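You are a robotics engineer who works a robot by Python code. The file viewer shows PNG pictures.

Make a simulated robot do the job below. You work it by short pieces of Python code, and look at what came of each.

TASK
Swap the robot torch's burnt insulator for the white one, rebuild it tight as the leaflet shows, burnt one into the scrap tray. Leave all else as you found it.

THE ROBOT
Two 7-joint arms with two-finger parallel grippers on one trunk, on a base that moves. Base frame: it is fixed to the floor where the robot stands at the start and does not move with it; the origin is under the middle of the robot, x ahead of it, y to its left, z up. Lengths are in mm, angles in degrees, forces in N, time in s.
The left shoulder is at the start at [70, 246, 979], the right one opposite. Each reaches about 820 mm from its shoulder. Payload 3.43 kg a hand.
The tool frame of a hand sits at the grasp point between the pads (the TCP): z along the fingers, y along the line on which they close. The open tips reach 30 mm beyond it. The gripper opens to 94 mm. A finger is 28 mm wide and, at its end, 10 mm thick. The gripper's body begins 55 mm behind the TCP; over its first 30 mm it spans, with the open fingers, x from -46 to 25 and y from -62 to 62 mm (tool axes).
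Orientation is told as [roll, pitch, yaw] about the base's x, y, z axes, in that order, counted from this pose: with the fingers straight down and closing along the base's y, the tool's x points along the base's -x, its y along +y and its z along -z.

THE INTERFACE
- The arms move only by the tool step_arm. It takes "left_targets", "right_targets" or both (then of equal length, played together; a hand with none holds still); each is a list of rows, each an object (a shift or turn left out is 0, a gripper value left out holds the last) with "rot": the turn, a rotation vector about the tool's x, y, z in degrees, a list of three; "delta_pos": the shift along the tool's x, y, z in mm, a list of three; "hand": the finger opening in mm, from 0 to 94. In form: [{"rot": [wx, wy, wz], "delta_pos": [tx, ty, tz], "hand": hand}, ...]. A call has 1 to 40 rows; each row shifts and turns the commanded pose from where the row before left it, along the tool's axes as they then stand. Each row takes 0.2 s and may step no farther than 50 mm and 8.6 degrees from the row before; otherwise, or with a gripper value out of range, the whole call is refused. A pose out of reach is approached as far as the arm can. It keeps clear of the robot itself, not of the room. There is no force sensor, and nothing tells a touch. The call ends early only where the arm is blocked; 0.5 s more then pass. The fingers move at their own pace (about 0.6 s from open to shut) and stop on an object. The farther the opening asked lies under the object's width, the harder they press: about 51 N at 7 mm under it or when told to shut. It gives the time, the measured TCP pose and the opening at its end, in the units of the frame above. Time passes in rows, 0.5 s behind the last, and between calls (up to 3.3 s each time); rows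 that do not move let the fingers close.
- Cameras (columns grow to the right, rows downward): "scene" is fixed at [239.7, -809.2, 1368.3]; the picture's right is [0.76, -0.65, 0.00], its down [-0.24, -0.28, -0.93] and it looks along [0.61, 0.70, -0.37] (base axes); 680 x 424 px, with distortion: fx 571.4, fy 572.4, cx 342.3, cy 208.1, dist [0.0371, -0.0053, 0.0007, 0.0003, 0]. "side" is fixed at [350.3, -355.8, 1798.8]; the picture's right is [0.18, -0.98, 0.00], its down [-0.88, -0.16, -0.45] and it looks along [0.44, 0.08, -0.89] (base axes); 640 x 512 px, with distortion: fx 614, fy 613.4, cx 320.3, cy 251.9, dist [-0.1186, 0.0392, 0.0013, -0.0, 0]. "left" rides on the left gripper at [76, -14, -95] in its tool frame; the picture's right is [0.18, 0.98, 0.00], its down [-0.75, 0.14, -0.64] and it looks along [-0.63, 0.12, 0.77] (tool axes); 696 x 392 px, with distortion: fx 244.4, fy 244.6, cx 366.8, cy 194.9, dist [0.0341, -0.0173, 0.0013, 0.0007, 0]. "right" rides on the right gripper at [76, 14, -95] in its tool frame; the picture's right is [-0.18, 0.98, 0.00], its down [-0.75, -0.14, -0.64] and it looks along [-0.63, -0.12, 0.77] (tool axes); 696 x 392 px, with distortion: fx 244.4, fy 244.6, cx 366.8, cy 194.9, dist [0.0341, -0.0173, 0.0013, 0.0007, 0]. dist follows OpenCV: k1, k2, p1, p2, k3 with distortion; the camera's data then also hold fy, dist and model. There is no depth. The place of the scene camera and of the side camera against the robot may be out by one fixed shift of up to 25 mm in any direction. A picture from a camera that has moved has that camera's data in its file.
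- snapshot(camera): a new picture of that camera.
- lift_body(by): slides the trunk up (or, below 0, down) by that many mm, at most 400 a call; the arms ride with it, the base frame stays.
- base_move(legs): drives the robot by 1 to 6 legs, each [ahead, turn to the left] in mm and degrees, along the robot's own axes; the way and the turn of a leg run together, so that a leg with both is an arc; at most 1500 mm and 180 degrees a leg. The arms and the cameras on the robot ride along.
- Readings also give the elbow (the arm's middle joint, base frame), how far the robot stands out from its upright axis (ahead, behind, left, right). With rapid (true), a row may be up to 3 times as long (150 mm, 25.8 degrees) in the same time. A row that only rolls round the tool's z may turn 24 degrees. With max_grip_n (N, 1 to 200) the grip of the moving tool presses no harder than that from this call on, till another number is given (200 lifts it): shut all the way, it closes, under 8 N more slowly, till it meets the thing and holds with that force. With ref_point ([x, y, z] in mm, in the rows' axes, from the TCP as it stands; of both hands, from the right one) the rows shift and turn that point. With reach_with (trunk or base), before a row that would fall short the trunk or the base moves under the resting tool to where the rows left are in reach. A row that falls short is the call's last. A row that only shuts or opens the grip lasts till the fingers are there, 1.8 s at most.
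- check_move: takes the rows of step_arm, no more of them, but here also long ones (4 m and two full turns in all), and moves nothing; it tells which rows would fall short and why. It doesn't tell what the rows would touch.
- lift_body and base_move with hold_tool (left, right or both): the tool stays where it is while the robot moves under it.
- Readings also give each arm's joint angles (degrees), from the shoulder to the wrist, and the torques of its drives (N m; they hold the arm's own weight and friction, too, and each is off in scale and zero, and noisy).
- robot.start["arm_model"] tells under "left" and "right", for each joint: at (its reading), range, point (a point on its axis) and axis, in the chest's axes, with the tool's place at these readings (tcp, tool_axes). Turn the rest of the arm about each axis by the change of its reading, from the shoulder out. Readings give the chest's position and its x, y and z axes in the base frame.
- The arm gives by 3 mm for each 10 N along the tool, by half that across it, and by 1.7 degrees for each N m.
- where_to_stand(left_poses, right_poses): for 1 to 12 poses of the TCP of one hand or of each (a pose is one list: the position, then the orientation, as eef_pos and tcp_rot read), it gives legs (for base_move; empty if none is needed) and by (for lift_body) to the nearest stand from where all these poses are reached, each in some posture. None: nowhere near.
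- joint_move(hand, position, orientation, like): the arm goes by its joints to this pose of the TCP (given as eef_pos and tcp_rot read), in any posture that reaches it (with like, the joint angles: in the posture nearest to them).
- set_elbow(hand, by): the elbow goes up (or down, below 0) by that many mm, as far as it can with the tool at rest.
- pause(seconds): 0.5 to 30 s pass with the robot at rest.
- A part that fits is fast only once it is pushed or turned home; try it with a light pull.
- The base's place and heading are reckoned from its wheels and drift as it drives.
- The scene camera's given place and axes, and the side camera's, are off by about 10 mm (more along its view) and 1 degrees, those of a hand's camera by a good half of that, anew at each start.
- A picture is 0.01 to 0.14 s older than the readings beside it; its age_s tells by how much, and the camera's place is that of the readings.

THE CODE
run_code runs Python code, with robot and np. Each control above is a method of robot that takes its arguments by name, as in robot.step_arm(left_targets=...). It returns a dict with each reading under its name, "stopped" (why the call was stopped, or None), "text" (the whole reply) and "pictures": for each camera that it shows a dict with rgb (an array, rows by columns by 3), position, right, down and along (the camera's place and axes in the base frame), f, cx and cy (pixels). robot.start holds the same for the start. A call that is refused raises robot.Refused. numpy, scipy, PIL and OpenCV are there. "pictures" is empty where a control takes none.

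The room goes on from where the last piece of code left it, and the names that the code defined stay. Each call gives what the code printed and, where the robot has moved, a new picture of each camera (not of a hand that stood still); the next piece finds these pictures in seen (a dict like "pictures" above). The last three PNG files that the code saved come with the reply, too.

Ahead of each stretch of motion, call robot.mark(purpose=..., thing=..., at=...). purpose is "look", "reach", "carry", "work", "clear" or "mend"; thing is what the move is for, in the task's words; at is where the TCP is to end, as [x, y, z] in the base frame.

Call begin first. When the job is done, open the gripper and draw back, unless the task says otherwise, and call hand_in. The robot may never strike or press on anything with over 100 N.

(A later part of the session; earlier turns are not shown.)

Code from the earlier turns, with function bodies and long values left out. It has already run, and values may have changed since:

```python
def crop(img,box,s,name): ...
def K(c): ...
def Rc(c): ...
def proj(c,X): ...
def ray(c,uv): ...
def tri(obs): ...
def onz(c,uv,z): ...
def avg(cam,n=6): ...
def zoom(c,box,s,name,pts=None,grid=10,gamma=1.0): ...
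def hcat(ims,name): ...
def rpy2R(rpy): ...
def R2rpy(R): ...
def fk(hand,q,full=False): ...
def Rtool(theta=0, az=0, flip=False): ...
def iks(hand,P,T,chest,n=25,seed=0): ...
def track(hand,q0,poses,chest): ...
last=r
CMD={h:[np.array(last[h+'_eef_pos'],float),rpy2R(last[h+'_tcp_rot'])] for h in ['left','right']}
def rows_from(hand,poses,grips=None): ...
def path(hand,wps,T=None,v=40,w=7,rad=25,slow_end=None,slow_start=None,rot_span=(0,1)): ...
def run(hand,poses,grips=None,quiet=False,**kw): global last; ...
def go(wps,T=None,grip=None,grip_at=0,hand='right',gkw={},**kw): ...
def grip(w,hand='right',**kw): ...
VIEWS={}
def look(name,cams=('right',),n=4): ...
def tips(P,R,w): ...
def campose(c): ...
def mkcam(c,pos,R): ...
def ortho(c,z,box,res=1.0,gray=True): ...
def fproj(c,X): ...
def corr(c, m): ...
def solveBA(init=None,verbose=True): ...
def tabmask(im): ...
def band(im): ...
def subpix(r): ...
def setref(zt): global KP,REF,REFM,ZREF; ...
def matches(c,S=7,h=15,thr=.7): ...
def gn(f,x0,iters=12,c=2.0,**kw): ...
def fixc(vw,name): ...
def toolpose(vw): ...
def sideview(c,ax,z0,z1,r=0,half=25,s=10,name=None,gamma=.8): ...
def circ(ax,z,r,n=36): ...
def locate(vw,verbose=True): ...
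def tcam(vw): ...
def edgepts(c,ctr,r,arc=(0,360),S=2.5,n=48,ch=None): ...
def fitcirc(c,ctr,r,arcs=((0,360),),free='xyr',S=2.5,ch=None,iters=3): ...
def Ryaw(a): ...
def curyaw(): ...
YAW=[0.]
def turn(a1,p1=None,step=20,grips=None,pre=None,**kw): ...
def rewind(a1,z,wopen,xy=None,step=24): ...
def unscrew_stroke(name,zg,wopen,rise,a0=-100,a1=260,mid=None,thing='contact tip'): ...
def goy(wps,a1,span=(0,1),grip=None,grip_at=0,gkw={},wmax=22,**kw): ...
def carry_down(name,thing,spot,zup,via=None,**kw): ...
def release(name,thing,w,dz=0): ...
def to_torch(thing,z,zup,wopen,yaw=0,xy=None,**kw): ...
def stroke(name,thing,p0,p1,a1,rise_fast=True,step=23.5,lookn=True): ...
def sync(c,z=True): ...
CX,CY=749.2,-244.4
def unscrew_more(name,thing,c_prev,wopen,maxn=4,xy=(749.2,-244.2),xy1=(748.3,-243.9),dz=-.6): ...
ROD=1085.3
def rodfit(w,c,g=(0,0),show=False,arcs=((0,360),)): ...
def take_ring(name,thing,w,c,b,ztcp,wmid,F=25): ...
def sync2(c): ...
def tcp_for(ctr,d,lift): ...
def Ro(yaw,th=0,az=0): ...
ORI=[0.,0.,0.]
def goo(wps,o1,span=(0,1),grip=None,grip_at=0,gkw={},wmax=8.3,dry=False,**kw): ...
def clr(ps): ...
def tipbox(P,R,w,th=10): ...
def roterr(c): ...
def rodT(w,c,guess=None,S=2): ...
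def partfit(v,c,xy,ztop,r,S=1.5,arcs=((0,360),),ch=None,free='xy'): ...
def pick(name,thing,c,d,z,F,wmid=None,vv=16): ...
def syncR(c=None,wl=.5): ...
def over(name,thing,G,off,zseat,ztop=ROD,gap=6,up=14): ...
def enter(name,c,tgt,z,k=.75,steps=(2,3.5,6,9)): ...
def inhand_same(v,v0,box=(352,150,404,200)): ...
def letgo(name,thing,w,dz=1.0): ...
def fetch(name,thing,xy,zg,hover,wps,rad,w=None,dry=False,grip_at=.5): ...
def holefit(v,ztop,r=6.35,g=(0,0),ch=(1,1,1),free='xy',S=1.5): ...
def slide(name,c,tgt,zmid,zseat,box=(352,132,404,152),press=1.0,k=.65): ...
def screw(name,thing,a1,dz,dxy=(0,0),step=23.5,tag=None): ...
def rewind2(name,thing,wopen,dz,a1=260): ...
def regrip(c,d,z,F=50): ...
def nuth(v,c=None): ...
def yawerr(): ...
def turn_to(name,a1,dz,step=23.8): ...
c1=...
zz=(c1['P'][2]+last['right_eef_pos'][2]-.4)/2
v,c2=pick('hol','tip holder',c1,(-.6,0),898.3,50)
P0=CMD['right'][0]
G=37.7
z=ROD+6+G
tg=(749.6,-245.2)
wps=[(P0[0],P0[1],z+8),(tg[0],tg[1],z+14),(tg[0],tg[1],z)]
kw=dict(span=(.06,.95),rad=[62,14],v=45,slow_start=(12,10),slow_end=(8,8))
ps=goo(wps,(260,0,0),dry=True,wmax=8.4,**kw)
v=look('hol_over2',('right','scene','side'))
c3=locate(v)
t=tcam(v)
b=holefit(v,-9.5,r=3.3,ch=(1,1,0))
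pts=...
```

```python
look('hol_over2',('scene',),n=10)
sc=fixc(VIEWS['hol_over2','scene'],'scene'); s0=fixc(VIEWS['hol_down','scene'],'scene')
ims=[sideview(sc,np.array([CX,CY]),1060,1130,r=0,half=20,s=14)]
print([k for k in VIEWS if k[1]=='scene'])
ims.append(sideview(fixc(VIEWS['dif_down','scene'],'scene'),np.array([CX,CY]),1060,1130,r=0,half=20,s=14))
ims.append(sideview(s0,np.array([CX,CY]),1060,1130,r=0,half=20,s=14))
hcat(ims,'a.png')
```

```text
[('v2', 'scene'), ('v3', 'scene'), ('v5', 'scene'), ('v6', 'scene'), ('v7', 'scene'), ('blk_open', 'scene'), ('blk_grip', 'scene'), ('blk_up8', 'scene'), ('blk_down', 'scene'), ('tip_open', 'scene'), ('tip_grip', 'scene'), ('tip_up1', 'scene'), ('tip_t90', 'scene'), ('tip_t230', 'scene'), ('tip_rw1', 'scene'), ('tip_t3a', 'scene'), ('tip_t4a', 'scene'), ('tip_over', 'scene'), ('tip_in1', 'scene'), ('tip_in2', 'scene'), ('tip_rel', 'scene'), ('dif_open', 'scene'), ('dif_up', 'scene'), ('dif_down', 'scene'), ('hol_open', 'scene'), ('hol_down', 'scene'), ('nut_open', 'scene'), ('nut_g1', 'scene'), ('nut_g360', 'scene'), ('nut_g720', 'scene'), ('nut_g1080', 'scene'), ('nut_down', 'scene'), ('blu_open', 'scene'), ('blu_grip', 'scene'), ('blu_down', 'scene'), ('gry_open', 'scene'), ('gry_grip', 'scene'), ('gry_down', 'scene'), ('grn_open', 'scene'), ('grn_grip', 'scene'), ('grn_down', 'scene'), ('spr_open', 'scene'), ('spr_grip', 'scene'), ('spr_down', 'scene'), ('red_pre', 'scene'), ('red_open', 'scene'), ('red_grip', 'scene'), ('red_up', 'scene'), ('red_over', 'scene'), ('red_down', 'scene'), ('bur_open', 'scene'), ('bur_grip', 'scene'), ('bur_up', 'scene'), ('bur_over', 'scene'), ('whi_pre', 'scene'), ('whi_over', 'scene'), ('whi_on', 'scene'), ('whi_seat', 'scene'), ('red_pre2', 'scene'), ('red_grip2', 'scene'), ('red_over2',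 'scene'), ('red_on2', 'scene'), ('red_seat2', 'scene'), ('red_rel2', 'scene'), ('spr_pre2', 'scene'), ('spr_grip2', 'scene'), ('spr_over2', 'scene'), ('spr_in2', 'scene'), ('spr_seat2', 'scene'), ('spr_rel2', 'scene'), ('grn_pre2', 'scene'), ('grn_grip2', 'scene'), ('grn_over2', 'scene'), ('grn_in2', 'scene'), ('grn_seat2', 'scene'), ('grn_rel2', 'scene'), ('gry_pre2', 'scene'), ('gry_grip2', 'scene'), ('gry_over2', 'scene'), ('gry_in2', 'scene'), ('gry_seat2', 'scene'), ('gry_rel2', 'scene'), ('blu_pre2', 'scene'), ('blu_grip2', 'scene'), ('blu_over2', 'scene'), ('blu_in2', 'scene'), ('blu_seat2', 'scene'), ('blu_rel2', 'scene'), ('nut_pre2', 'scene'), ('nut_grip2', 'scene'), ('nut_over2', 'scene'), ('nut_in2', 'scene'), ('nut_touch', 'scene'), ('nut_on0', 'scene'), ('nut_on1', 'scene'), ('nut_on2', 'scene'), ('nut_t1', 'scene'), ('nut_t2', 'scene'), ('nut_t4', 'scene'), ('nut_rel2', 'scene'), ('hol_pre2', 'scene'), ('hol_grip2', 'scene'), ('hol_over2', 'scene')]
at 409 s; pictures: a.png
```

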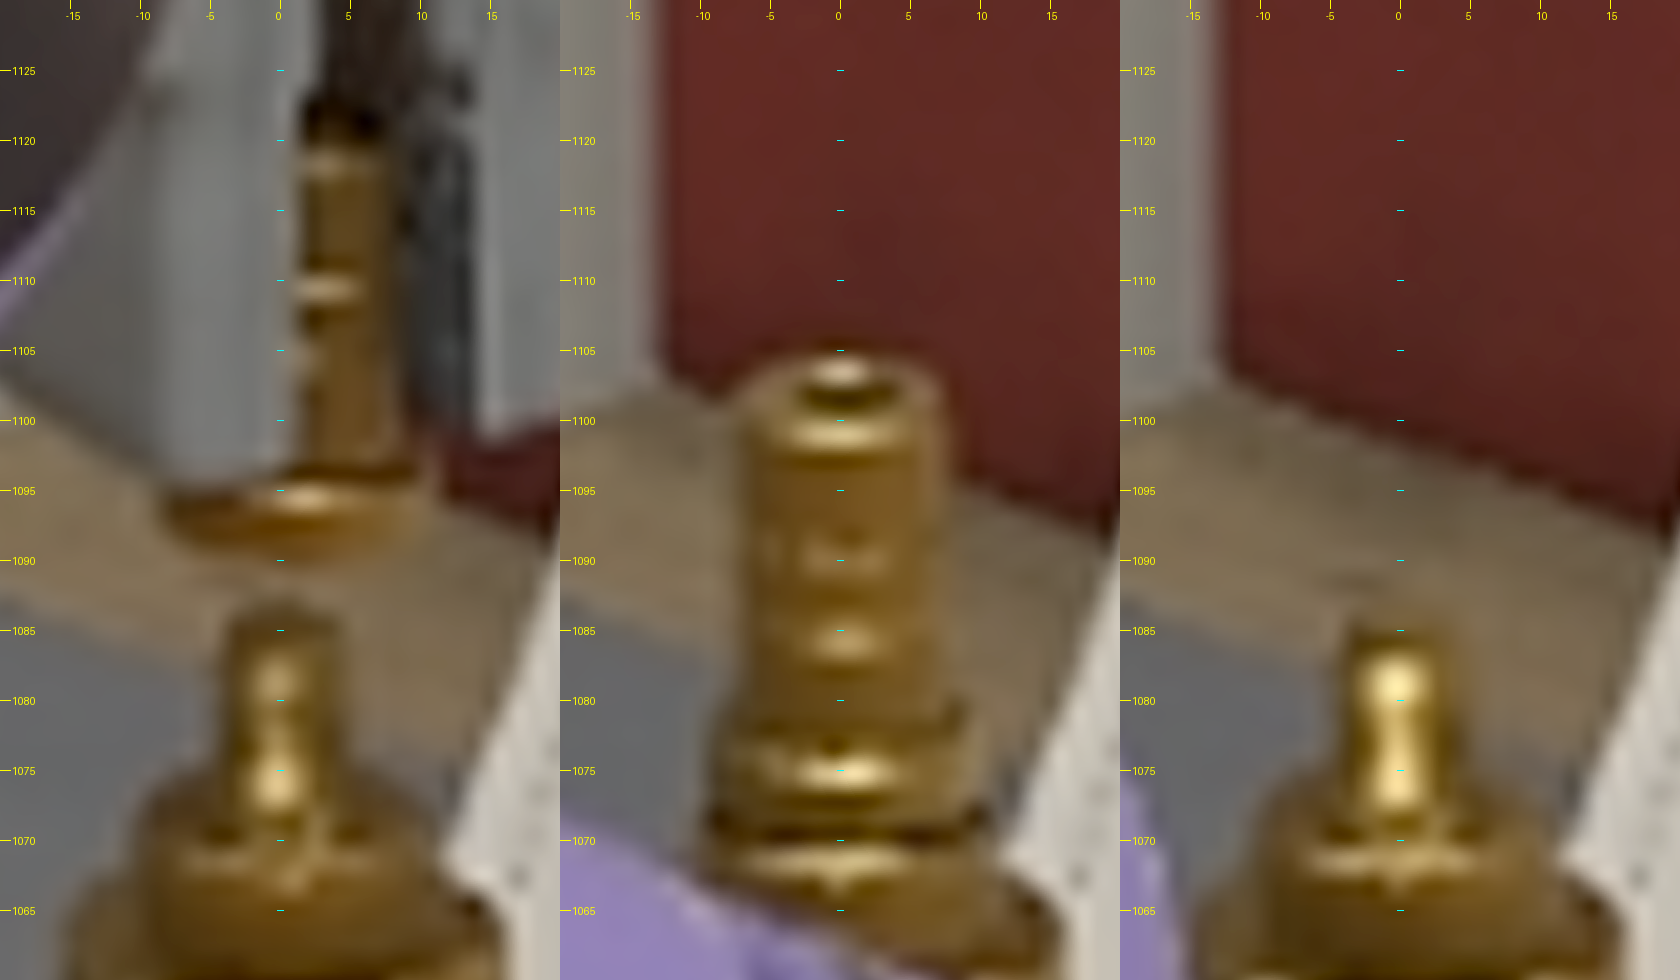

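```python
tg=(749.83,-244.4)
v,c4=enter('hol',c3,tg,1124.6,k=.8,steps=(2,4))
look('hol_in2',('scene',),n=8); t=tcam(v)
b=holefit(v,-10,r=3.3,ch=(1,1,0)); print(b[:2],roterr(c4))
sc=fixc(VIEWS['hol_in2','scene'],'scene')
hcat([zoom(v,(330,90,430,200),8,None,pts=fproj(c4,circ((750,-245.4),1071.3,10.5)),gamma=.8),sideview(sc,np.array([CX,CY]),1060,1123,r=0,half=20,s=14)],'a.png')
```

```text
sync [-0.08 -1.14  2.47]
t=410.3 n=3 cmd [ 749.77 -244.79 1124.6 ] err [ 0.43  1.59 -1.7 ] rot [-0.08  0.12 -0.5 ] w 13.5 q [ 110.   49.   85.   92.  -32. -125. -172.] chest z 1177.1 tau [13.89, -0.97, 8.43, -1.05, -0.06, -0.04, -0.05]
locate n 15 rms 0.16 P [ 749.79 -244.28 1124.53] rpy [  -0.06   -0.05 -100.48] | camdata [ 750.74 -244.93 1124.07] [   0.08   -0.07 -100.47] | meas [ 750.2 -243.2 1122.9] | cmd [ 749.77 -244.79 1124.6 ]
off [-0.04  0.12]
(array([  0.08,  -0.57, -10.  ,   3.3 ]), 0.17593274609949927) [-0.04  0.07 -0.48]
at 410 s; pictures: scene, right, side, a.png
```

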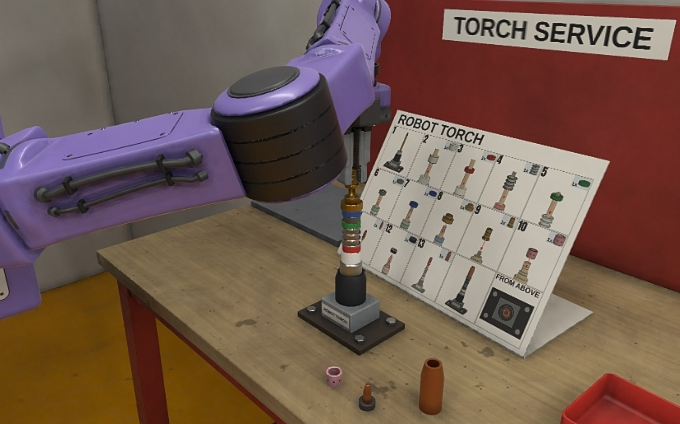

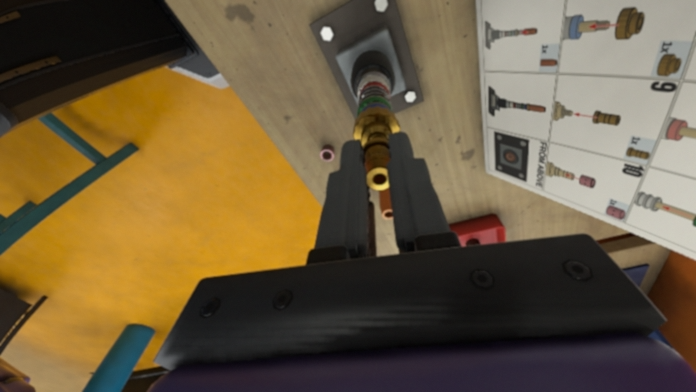

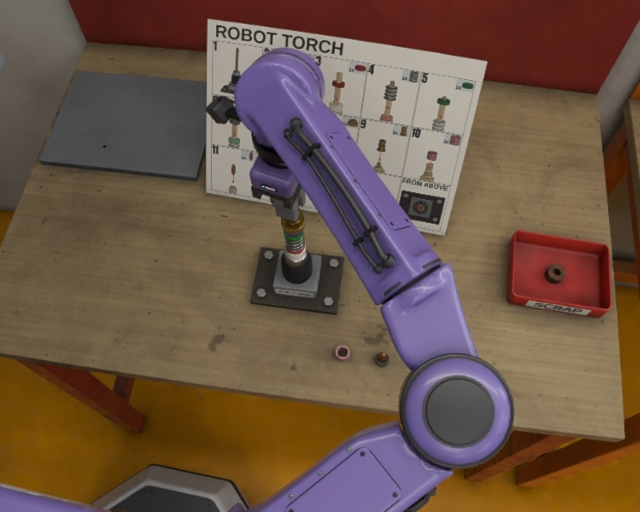

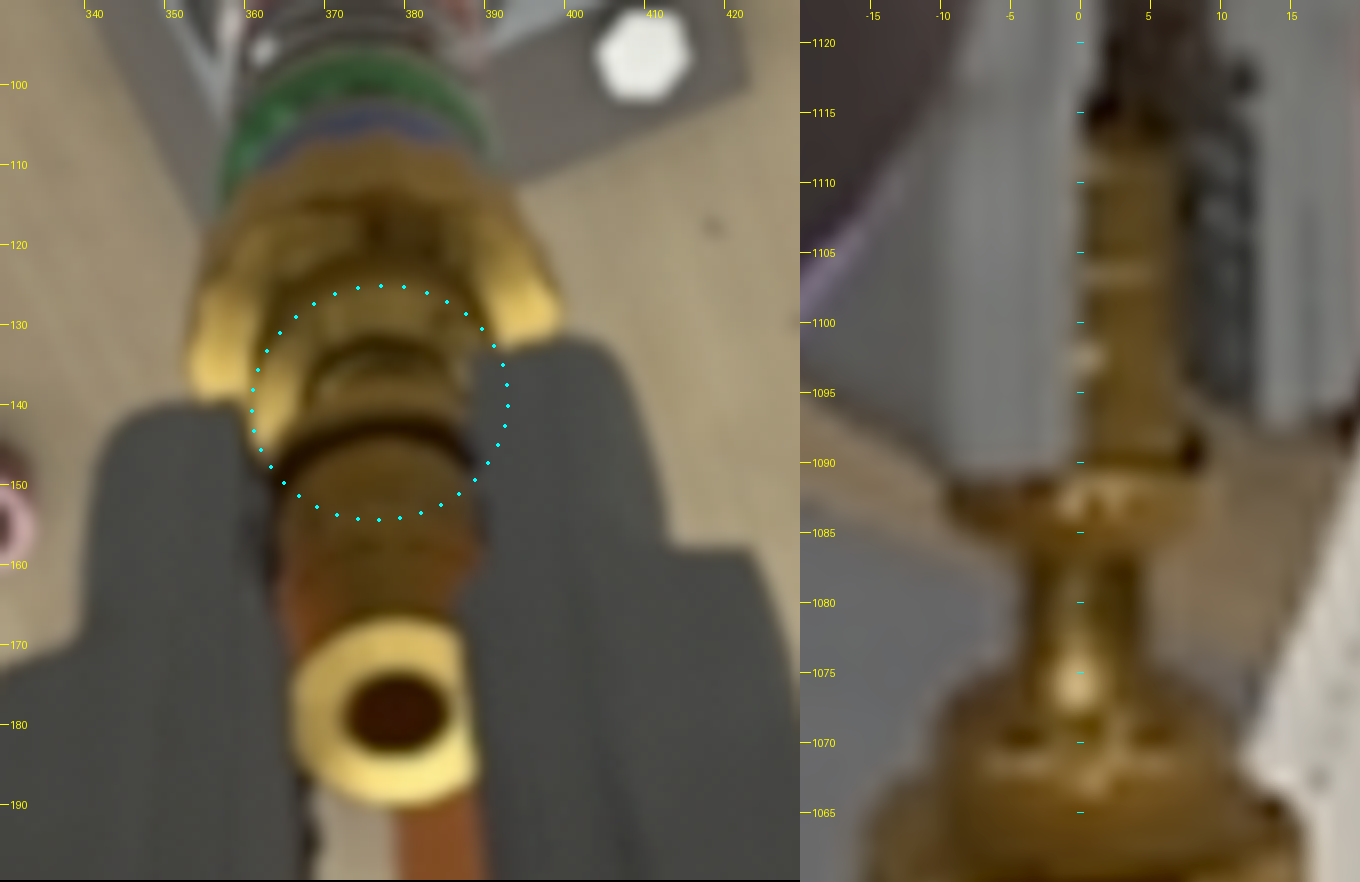

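```python
sync(c4); P0=CMD['right'][0].copy(); p=P0[:2]+[0,-.1]; R=CMD['right'][1]
run('right',[(np.r_[p,zz],R) for zz in (1122.5,1120.5,1118.5,1116.5,1115)])
v=look('hol_touch',('right','scene')); c5=locate(v); t=tcam(v)
b=holefit(v,-10,r=3.3,ch=(1,1,0)); print(b[:2],roterr(c5),'lag',c5['P'][2]-1115)
sc=fixc(VIEWS['hol_touch','scene'],'scene')
hcat([zoom(v,(330,100,430,200),6,None,gamma=.8),zoom(VIEWS['hol_s2','right'],(330,100,430,200),6,None,gamma=.8),sideview(sc,np.array([CX,CY]),1060,1110,r=0,half=20,s=12)],'a.png')
```

```text
sync [ 0.02  0.51 -0.07]
t=411.5 n=5 cmd [ 749.79 -244.38 1115.  ] err [1.41 0.98 3.1 ] rot [-0.2   0.03  0.  ] w 13.5 q [ 110.   50.   85.   92.  -34. -124. -173.] chest z 1177.2 tau [11.17, -1.88, 5.95, 0.56, 0.62, 0.31, 0.01]
locate n 13 rms 0.09 P [ 749.72 -244.25 1118.07] rpy [  0.06  -0.15 -99.96] | camdata [ 750.67 -244.92 1117.81] [  0.27  -0.2  -99.79] | meas [ 751.2 -243.4 1118.1] | cmd [ 749.79 -244.38 1115.  ]
(array([  0.1 ,  -0.59, -10.  ,   3.3 ]), 0.18429891166238213) [-0.16 -0.03  0.04] lag 3.0684852603321815
at 412 s; pictures: scene, right, side, a.png
```

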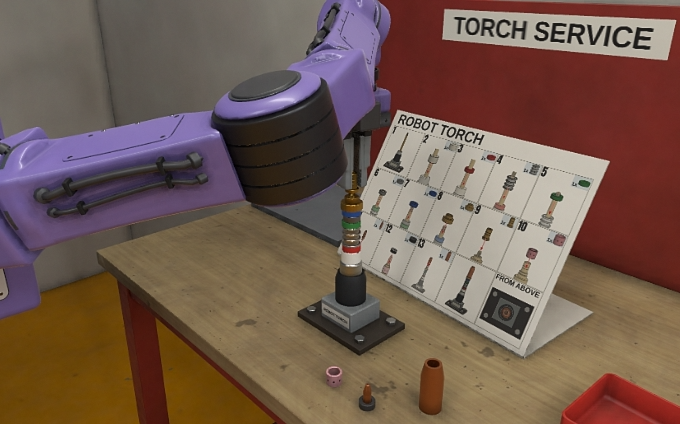

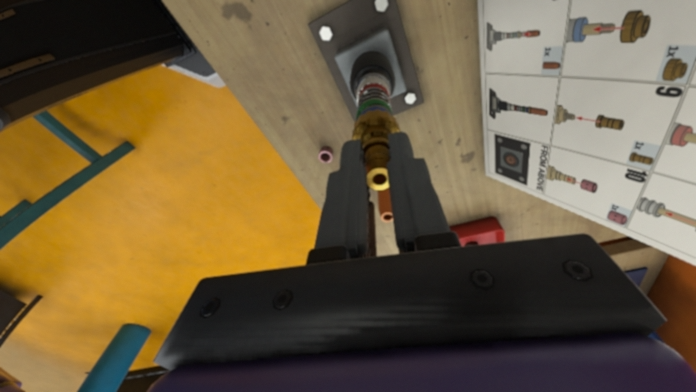

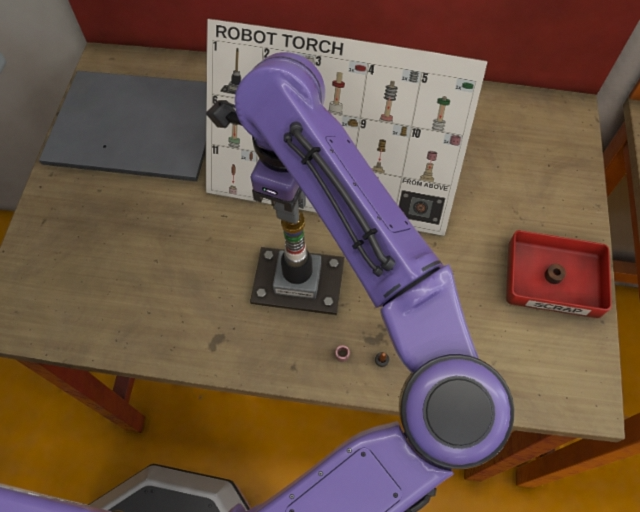

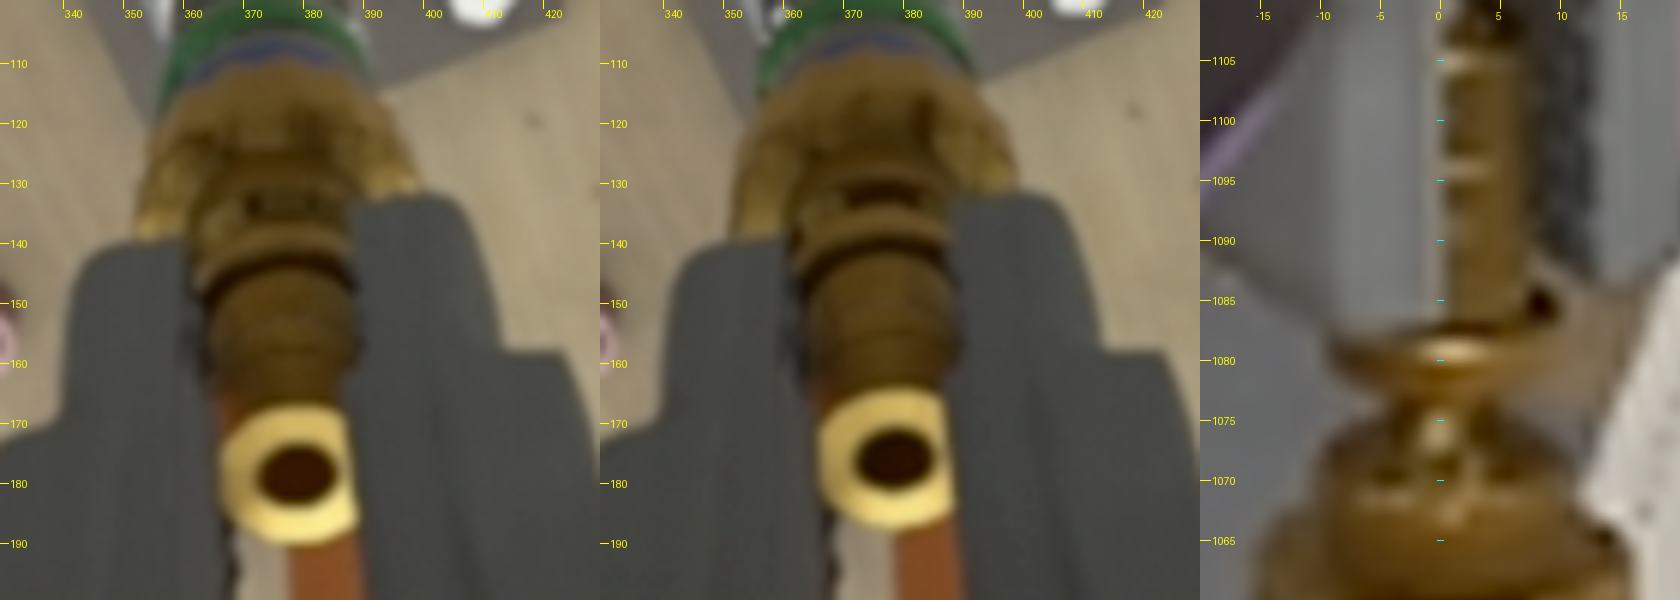

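```python
v,c6=screw('hol','tip holder',-115,-1.5)
b=holefit(v,-10,r=3.3,ch=(1,1,0)); print(b[:2])
sc=fixc(VIEWS['hol_on0','scene'],'scene')
hcat([zoom(v,(330,100,430,200),6,None,gamma=.8),sideview(sc,np.array([CX,CY]),1060,1110,r=0,half=20,s=12)],'a.png')
```

```text
t=415.4 n=16 cmd [ 749.79 -244.38 1113.5 ] err [ 1.81 -0.12  2.7 ] rot [0.  0.  0.1] w 13.4 q [156.   3.   3.  92.  16. -75. 140.] chest z 1177.1 tau [9.95, -0.49, 0.28, -4.23, 0.29, -0.1, 0.03]
locate n 20 rms 0.16 P [ 750.4  -244.98 1116.52] rpy [   0.     -0.04 -114.47] | camdata [ 751.63 -245.65 1116.63] [   0.32   -0.08 -114.8 ] | meas [ 751.6 -244.5 1116.2] | cmd [ 749.79 -244.38 1113.5 ]
turned -375.0 lag 3.022630763817233 roterr [-0.04  0.02  0.53]
(array([ -0.02,  -0.65, -10.  ,   3.3 ]), 0.1705690526088397)
at 415 s; pictures: scene, right, side, a.png
```

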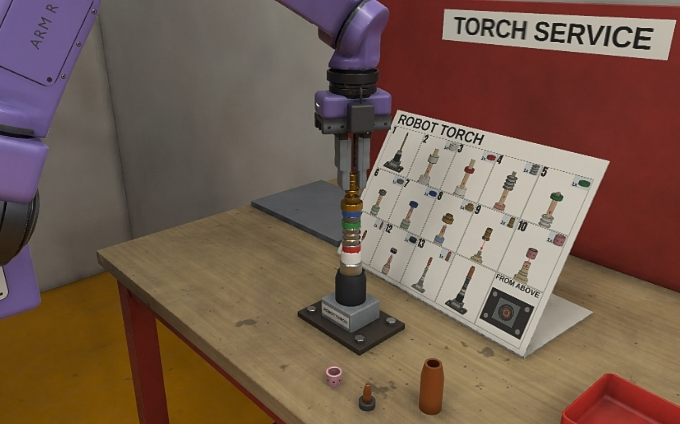

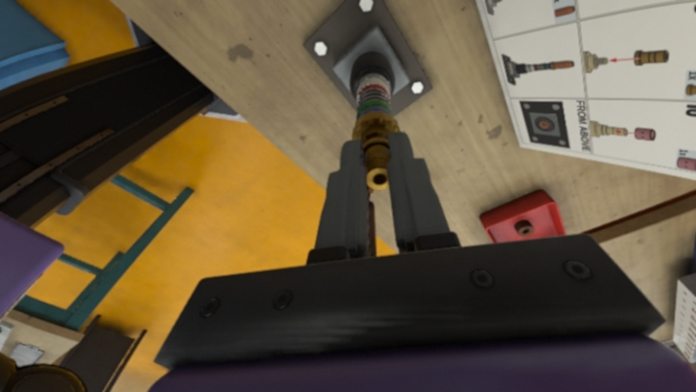

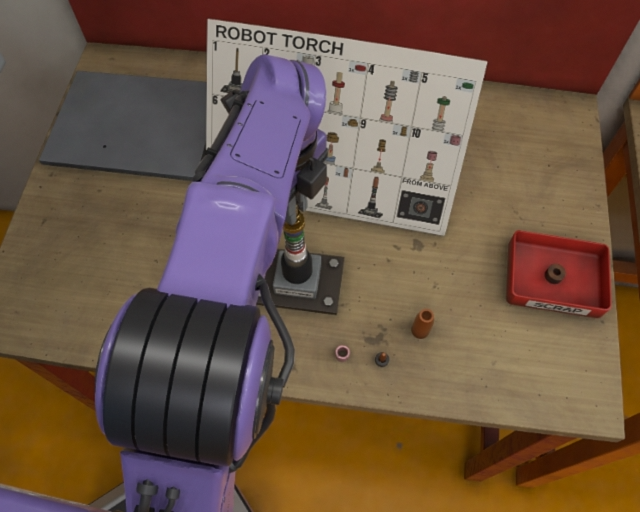

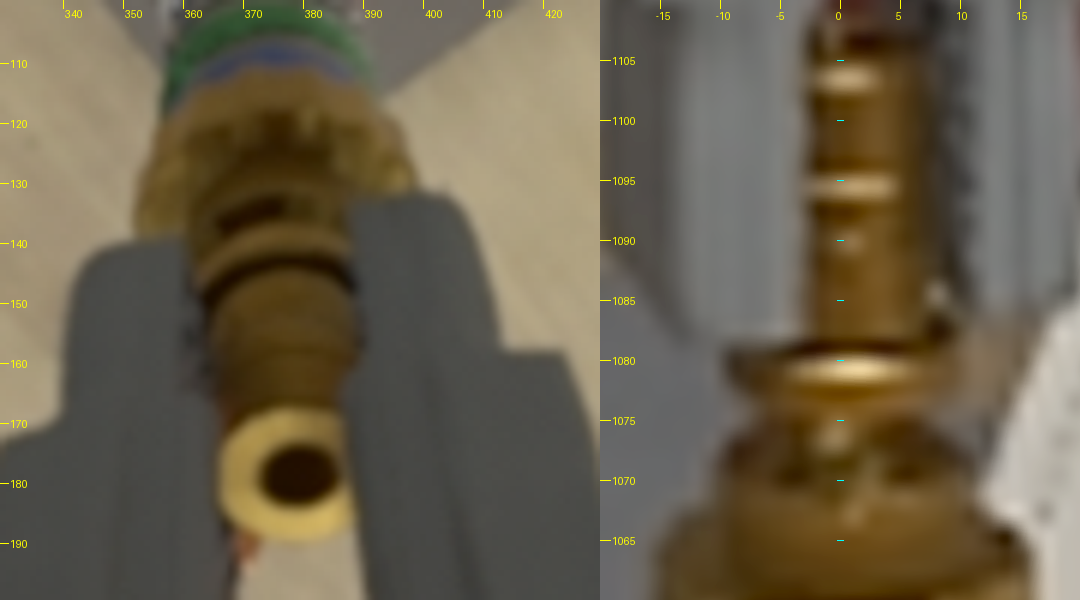

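```python
p=CMD['right'][0]+[0,0,2.8]
txt=robot.check_move(right_targets=rows_from('right',[(p,Ryaw(a)) for a in np.linspace(-115,275,18)],None))['text']; print(txt)
a1=275 if 'every row' in txt else 260
v,c7=rewind2('hol','tip holder',26,2.8,a1=a1)
b=holefit(v,1102.5+4.6-c7['P'][2],r=3.3,ch=(1,1,0)); print(b[:2],c7['P'][:2]+b[0][:2],roterr(c7))
assert np.linalg.norm(b[0][:2])<2.8
zoom(v,(330,100,430,200),6,'a.png',pts=b[2],gamma=.8)
regrip(c7,(.7*(b[0][0]-.2),.7*b[0][1]),1116.9)
v,c6=screw('hol','tip holder',-105,-2.3,step=23.8)
b=holefit(v,-10,r=3.3,ch=(1,1,0)); print(b[:2])
sc=fixc(VIEWS['hol_on1','scene'],'scene')
hcat([zoom(v,(330,100,430,200),6,None,gamma=.8),sideview(sc,np.array([CX,CY]),1060,1110,r=0,half=20,s=12)],'b.png')
```

```text
every row is in reach
t=419.9 n=19 cmd [ 749.79 -244.38 1116.3 ] err [ 0.51  1.58 -1.  ] rot [ 0.01 -0.1  -0.2 ] w 25.5 q [  91.   48.  110.   93.  -32. -144. -173.] chest z 1174.2 tau [14.16, -0.17, 8.32, 0.24, 0.09, -0.18, 0.03]
locate n 11 rms 0.18 P [ 749.8  -243.51 1115.33] rpy [  0.34  -0.1  -85.14] | camdata [ 750.16 -242.48 1115.48] [  0.34  -0.12 -85.  ] | meas [ 750.3 -242.8 1115.3] | cmd [ 749.79 -244.38 1116.3 ]
(array([-0.29, -0.47, -8.23,  3.3 ]), 0.163073275334495) [ 749.51 -243.99] [-0.07 -0.35 -0.14]
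sync [ 0.01  0.86 -0.97]
t=420.6 n=2 cmd [ 749.45 -243.84 1116.9 ] err [ 0.55  1.94 -0.1 ] rot [-0.09 -0.11 -0.2 ] w 13.7 q [  91.   48.  110.   93.  -32. -144. -173.] chest z 1173.9 tau [16.05, 1.5, 9.34, 0.44, -0.2, -0.29, -0.05]
t=424.5 n=16 cmd [ 749.45 -243.84 1114.6 ] err [ 0.65  0.84 -0.7 ] rot [-0.1   0.03  0.1 ] w 13.6 q [151.  25.  24.  93. -11. -83. 153.] chest z 1176.6 tau [15.04, -2.66, 4.98, -5.75, 0.2, -0.26, 0.04]
locate n 17 rms 0.1 P [ 750.47 -243.86 1114.84] rpy [   0.01   -0.01 -104.77] | camdata [ 750.89 -243.89 1115.12] [   0.19   -0.05 -104.92] | meas [ 750.1 -243.  1113.9] | cmd [ 749.45 -243.84 1114.6 ]
turned -755.0 lag 0.24391747840491007 roterr [-0.02 -0.01  0.23]
(array([ -0.24,  -1.66, -10.  ,   3.3 ]), 0.19037363052511025)
at 424 s; pictures: scene, right, side, a.png, b.png
```

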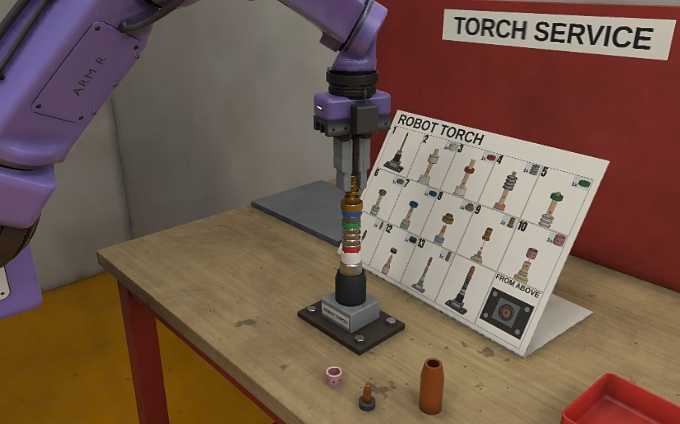

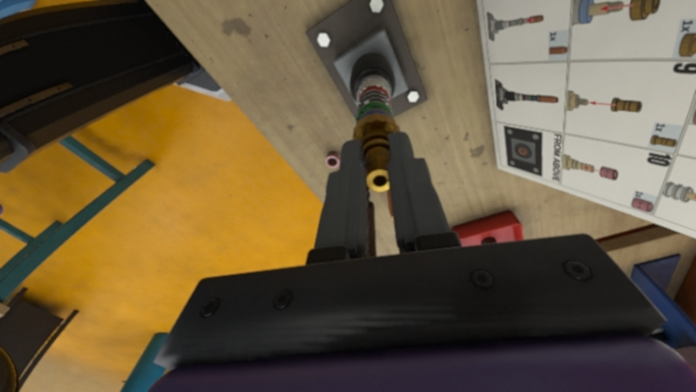

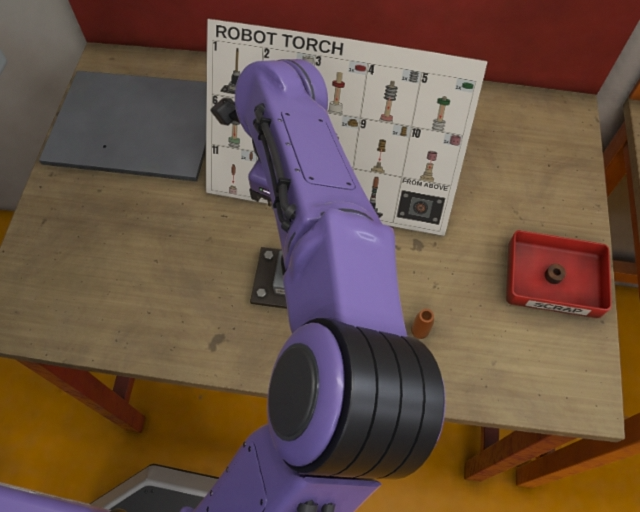

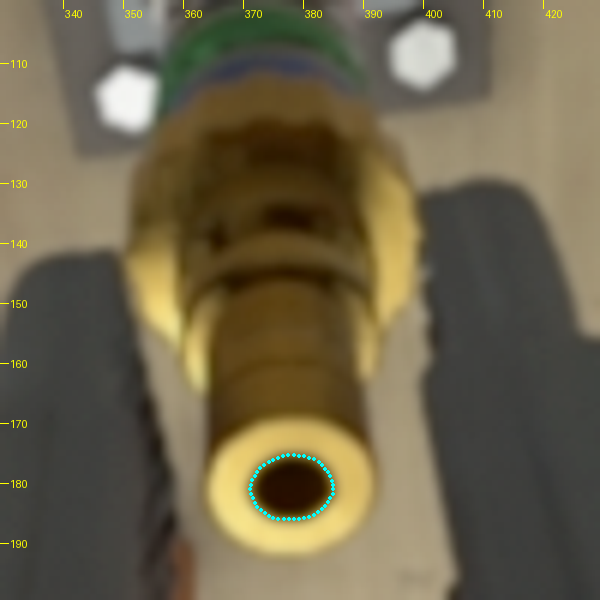

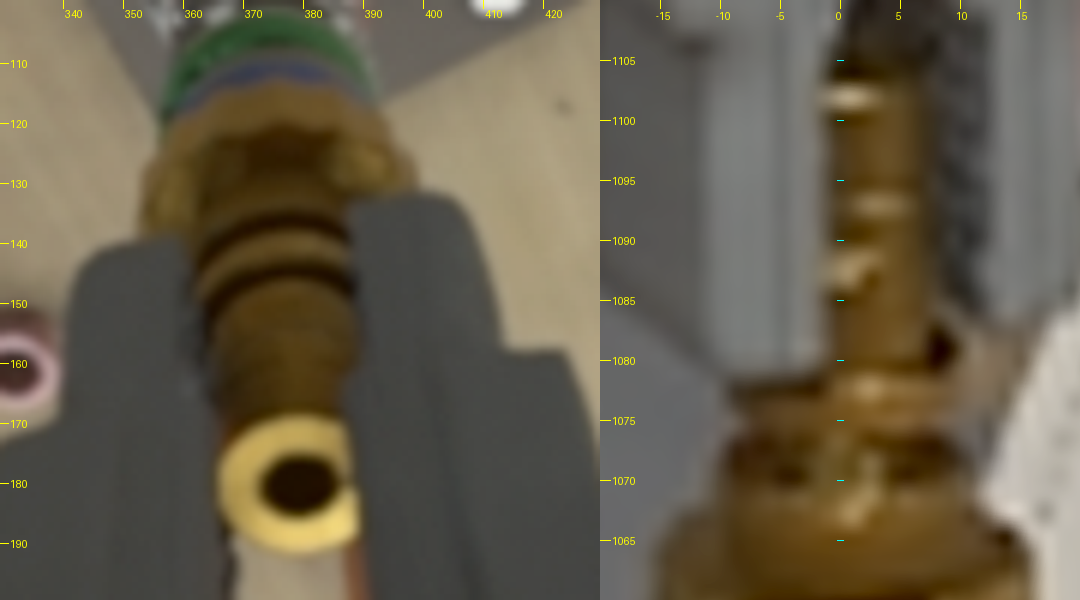

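```python
v,c7=rewind2('hol','tip holder',26,.5,a1=275)
b=holefit(v,1102.5+2.9-c7['P'][2],r=3.3,g=(0,-1),ch=(1,1,0)); print(b[:2],c7['P'][:2]+b[0][:2],roterr(c7))
d=np.array([749.6,-244.9])-c7['P'][:2]; assert np.linalg.norm(d)<3
regrip(c7,.75*d,1115.2)
v,c6=screw('hol','tip holder',-105,-2.2,step=23.8)
b=holefit(v,-10,r=3.3,ch=(1,1,0)); print(b[:2])
look('hol_on2',('scene',),n=8)
sc=fixc(VIEWS['hol_on2','scene'],'scene')
hcat([zoom(v,(330,100,430,200),6,None,gamma=.8),sideview(sc,np.array([CX,CY]),1060,1110,r=0,half=20,s=12),sideview(fixc(VIEWS['hol_open','scene'],'scene'),np.array([CX,CY]),1060,1110,r=0,half=20,s=12)],'b.png')
```

```text
t=429.0 n=18 cmd [ 749.45 -243.84 1115.1 ] err [1.85 0.64 2.1 ] rot [ 0.   0.  -0.4] w 25.8 q [  90.   48.  111.   93.  -32. -144. -173.] chest z 1178.0 tau [14.1, -0.14, 8.34, 0.44, 0.07, -0.2, -0.04]
locate n 11 rms 0.16 P [ 749.46 -243.88 1116.28] rpy [  0.22   0.09 -85.53] | camdata [ 751.19 -244.53 1116.92] [  0.34   0.   -85.4 ] | meas [ 751.3 -243.2 1117.2] | cmd [ 749.45 -243.84 1115.1 ]
(array([  0.37,  -0.28, -10.88,   3.3 ]), 0.13372107560522872) [ 749.83 -244.16] [ 0.11 -0.21 -0.53]
sync [ 0.01 -0.03  1.18]
t=429.6 n=2 cmd [ 749.57 -244.64 1115.2 ] err [0.83 0.84 1.4 ] rot [ 0.01 -0.1  -0.3 ] w 14.0 q [  90.   48.  111.   93.  -32. -144. -173.] chest z 1178.0 tau [13.65, 1.37, 7.96, 0.75, 0.01, -0.18, -0.06]
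t=433.5 n=16 cmd [ 749.57 -244.64 1113.  ] err [1.03 2.24 1.8 ] rot [ 0.07 -0.12 -0.4 ] w 13.9 q [150.  26.  24.  93. -12. -83. 154.] chest z 1175.7 tau [12.85, -2.47, 3.47, -4.55, -0.06, -0.52, 0.02]
locate n 17 rms 0.09 P [ 750.48 -244.81 1114.09] rpy [   0.06    0.12 -104.98] | camdata [ 750.1  -245.23 1113.69] [   0.23    0.04 -105.32] | meas [ 750.6 -242.4 1114.8] | cmd [ 749.57 -244.64 1113.  ]
turned -1135.0 lag 1.0929607220268736 roterr [ 0.1  -0.09  0.02]
(array([  0.19,  -0.4 , -10.  ,   3.3 ]), 0.11174527292175875)
at 433 s; pictures: scene, side, b.png
```

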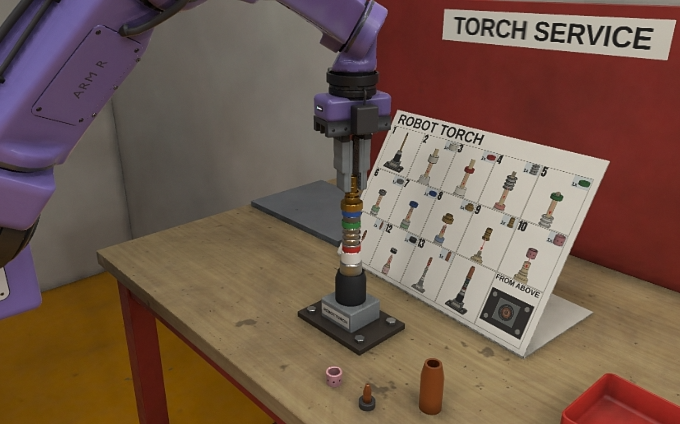

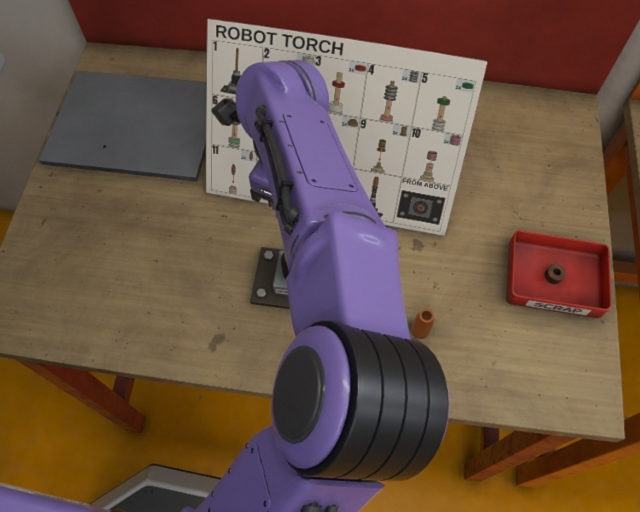

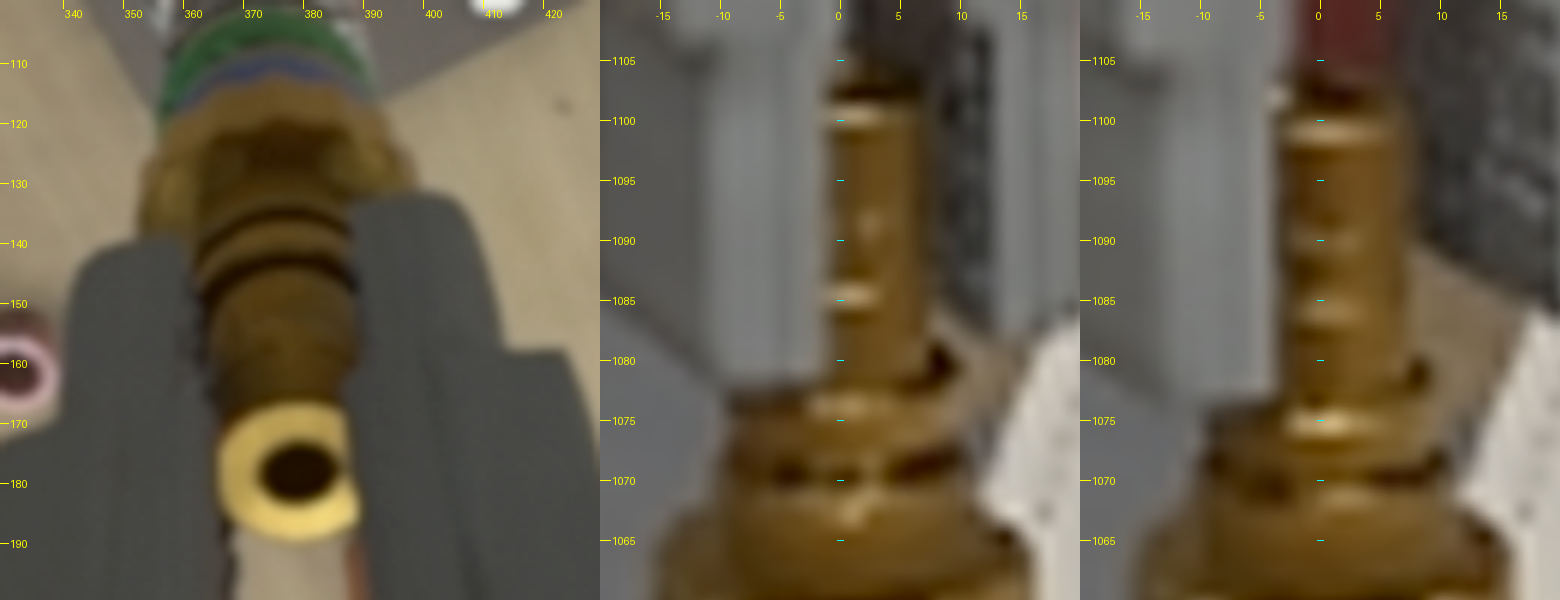

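```python
v,c7=rewind2('hol','tip holder',26,.6,a1=275)
b=holefit(v,1102.5+1.4-c7['P'][2],r=3.3,g=(0,0),ch=(1,1,0)); print(b[:2],c7['P'][:2]+b[0][:2],roterr(c7))
d=np.array([749.6,-244.9])-c7['P'][:2]; assert np.linalg.norm(d)<3
regrip(c7,.75*d,1113.7)
robot.mark(purpose='work',thing='tip holder',at=[749.7,-244.9,1112])
tq,ye=turn_to('hol',-35,-1.5); print(tq,ye)
while abs(tq)<.15 and YAW[0]>-100:
    tq,ye=turn_to('hol',YAW[0]-18,-.07); print(YAW[0],tq,ye)
v=look('hol_t1',('right','scene'),n=8); c6=locate(v); print(roterr(c6))
sc=fixc(VIEWS['hol_t1','scene'],'scene')
hcat([zoom(v,(330,100,430,200),6,None,gamma=.8),sideview(sc,np.array([CX,CY]),1060,1110,r=0,half=20,s=12),sideview(fixc(VIEWS['hol_open','scene'],'scene'),np.array([CX,CY]),1060,1110,r=0,half=20,s=12)],'b.png')
```

```text
t=438.0 n=18 cmd [ 749.57 -244.64 1113.6 ] err [-0.17  1.64  1.2 ] rot [-0.09 -0.11 -0.3 ] w 26.0 q [  90.   48.  111.   93.  -32. -144. -173.] chest z 1175.7 tau [14.06, -0.09, 8.2, 0.64, 0.09, -0.21, -0.02]
locate n 12 rms 0.15 P [ 748.81 -244.45 1114.05] rpy [  0.31  -0.08 -85.5 ] | camdata [ 749.34 -245.29 1114.05] [  0.24  -0.08 -85.26] | meas [ 749.4 -243.  1114.8] | cmd [ 749.57 -244.64 1113.6 ]
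(array([  0.5 ,   0.26, -10.15,   3.3 ]), 0.15035377333183142) [ 749.31 -244.19] [-0.05 -0.31 -0.5 ]
sync [-0.75  0.2   0.45]
t=438.6 n=2 cmd [ 749.4  -244.79 1113.7 ] err [0.5  1.49 0.8 ] rot [-0.1  -0.01 -0.2 ] w 13.8 q [  90.   48.  111.   93.  -32. -144. -173.] chest z 1175.7 tau [14.36, 0.27, 8.39, 0.17, -0.15, -0.17, -0.04]
t=442.1 n=14 cmd [ 749.4  -244.79 1112.2 ] err [0.8  0.49 1.3 ] rot [-0.08  0.06  0.3 ] w 13.9 q [140.  39.  42.  93. -24. -95.  98.] chest z 1178.8 tau [13.53, -3.29, 6.23, -4.05, 0.11, 0.14, 0.24]
0.24 0.2999999238455675
locate n 25 rms 0.18 P [ 749.38 -244.48 1112.68] rpy [  0.14   0.1  -34.35] | camdata [ 750.19 -244.51 1112.98] [  0.14  -0.16 -34.68] | meas [ 750.2 -244.3 1113.5] | cmd [ 749.4  -244.79 1112.2 ]
[0.17 0.01 0.65]
at 442 s; pictures: scene, right, side, b.png
```

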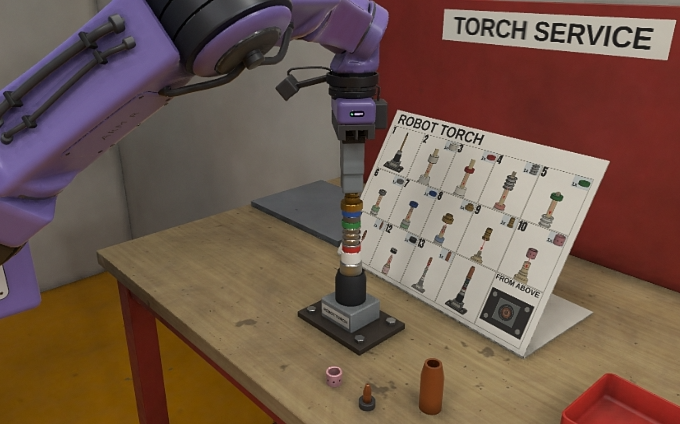

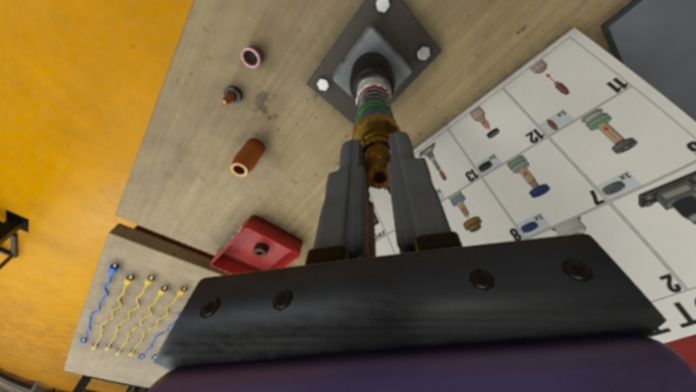

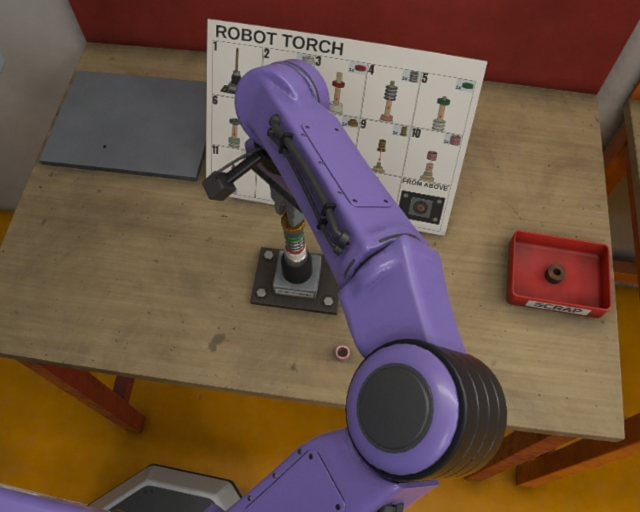

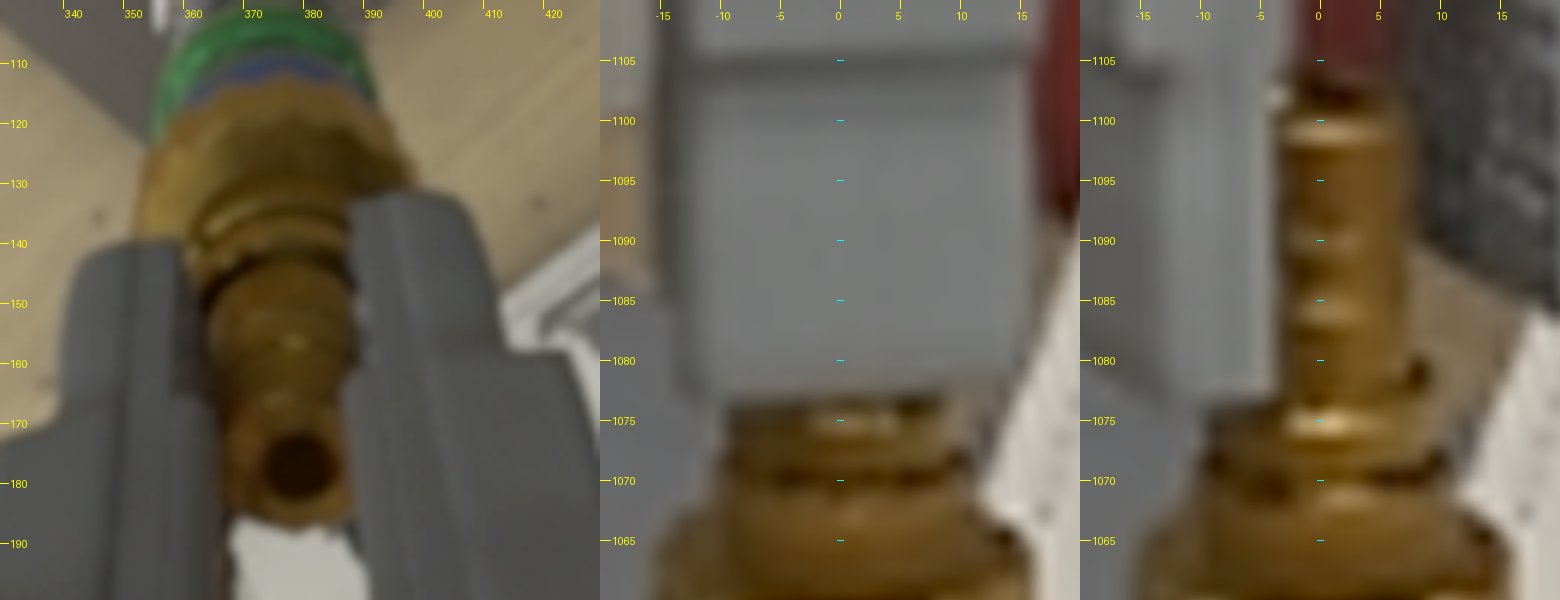

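```python
for k in range(3):
    tq,ye=turn_to('hol',YAW[0]-10,0); print(YAW[0],tq,ye,last['right_grip_width'])
    if tq>.6: break
v=look('hol_t2',('right','scene'),n=8); c6=locate(v); print(roterr(c6))
sc=fixc(VIEWS['hol_t2','scene'],'scene')
hcat([zoom(v,(330,100,430,200),6,None,gamma=.8),sideview(sc,np.array([CX,CY]),1060,1110,r=0,half=20,s=12),sideview(fixc(VIEWS['hol_open','scene'],'scene'),np.array([CX,CY]),1060,1110,r=0,half=20,s=12)],'b.png')
```

```text
t=442.9 n=1 cmd [ 749.4  -244.79 1112.2 ] err [1.1  0.39 1.3 ] rot [-0.07  0.07  0.1 ] w 13.8 q [142.  37.  40.  93. -23. -94. 106.] chest z 1178.5 tau [13.64, -3.45, 6.41, -4.86, 0.18, 0.32, 0.17]
-45 0.17 0.09999997461521667 13.8
t=443.6 n=1 cmd [ 749.4  -244.79 1112.2 ] err [1.3  0.09 1.3 ] rot [-0.06  0.08  0.1 ] w 13.8 q [143.  36.  37.  93. -21. -92. 114.] chest z 1178.5 tau [13.53, -3.39, 6.0, -4.39, 0.18, 0.13, 0.11]
-55 0.11 0.09999997461521035 13.8
t=444.5 n=1 cmd [ 749.4  -244.79 1112.2 ] err [1.3  0.19 1.2 ] rot [0.  0.  0.5] w 14.0 q [144.  34.  35.  93. -20. -91. 123.] chest z 1178.9 tau [13.72, -3.31, 6.26, -5.55, 0.2, 0.42, 0.32]
-65 0.32 0.5000000000000093 14.0
locate n 12 rms 0.09 P [ 749.56 -245.07 1112.67] rpy [  0.07   0.1  -64.33] | camdata [ 750.97 -242.99 1113.01] [  0.11   0.05 -64.53] | meas [ 750.7 -244.6 1113.4] | cmd [ 749.4  -244.79 1112.2 ]
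[ 0.12 -0.02  0.67]
at 444 s; pictures: scene, right, side, b.png
```

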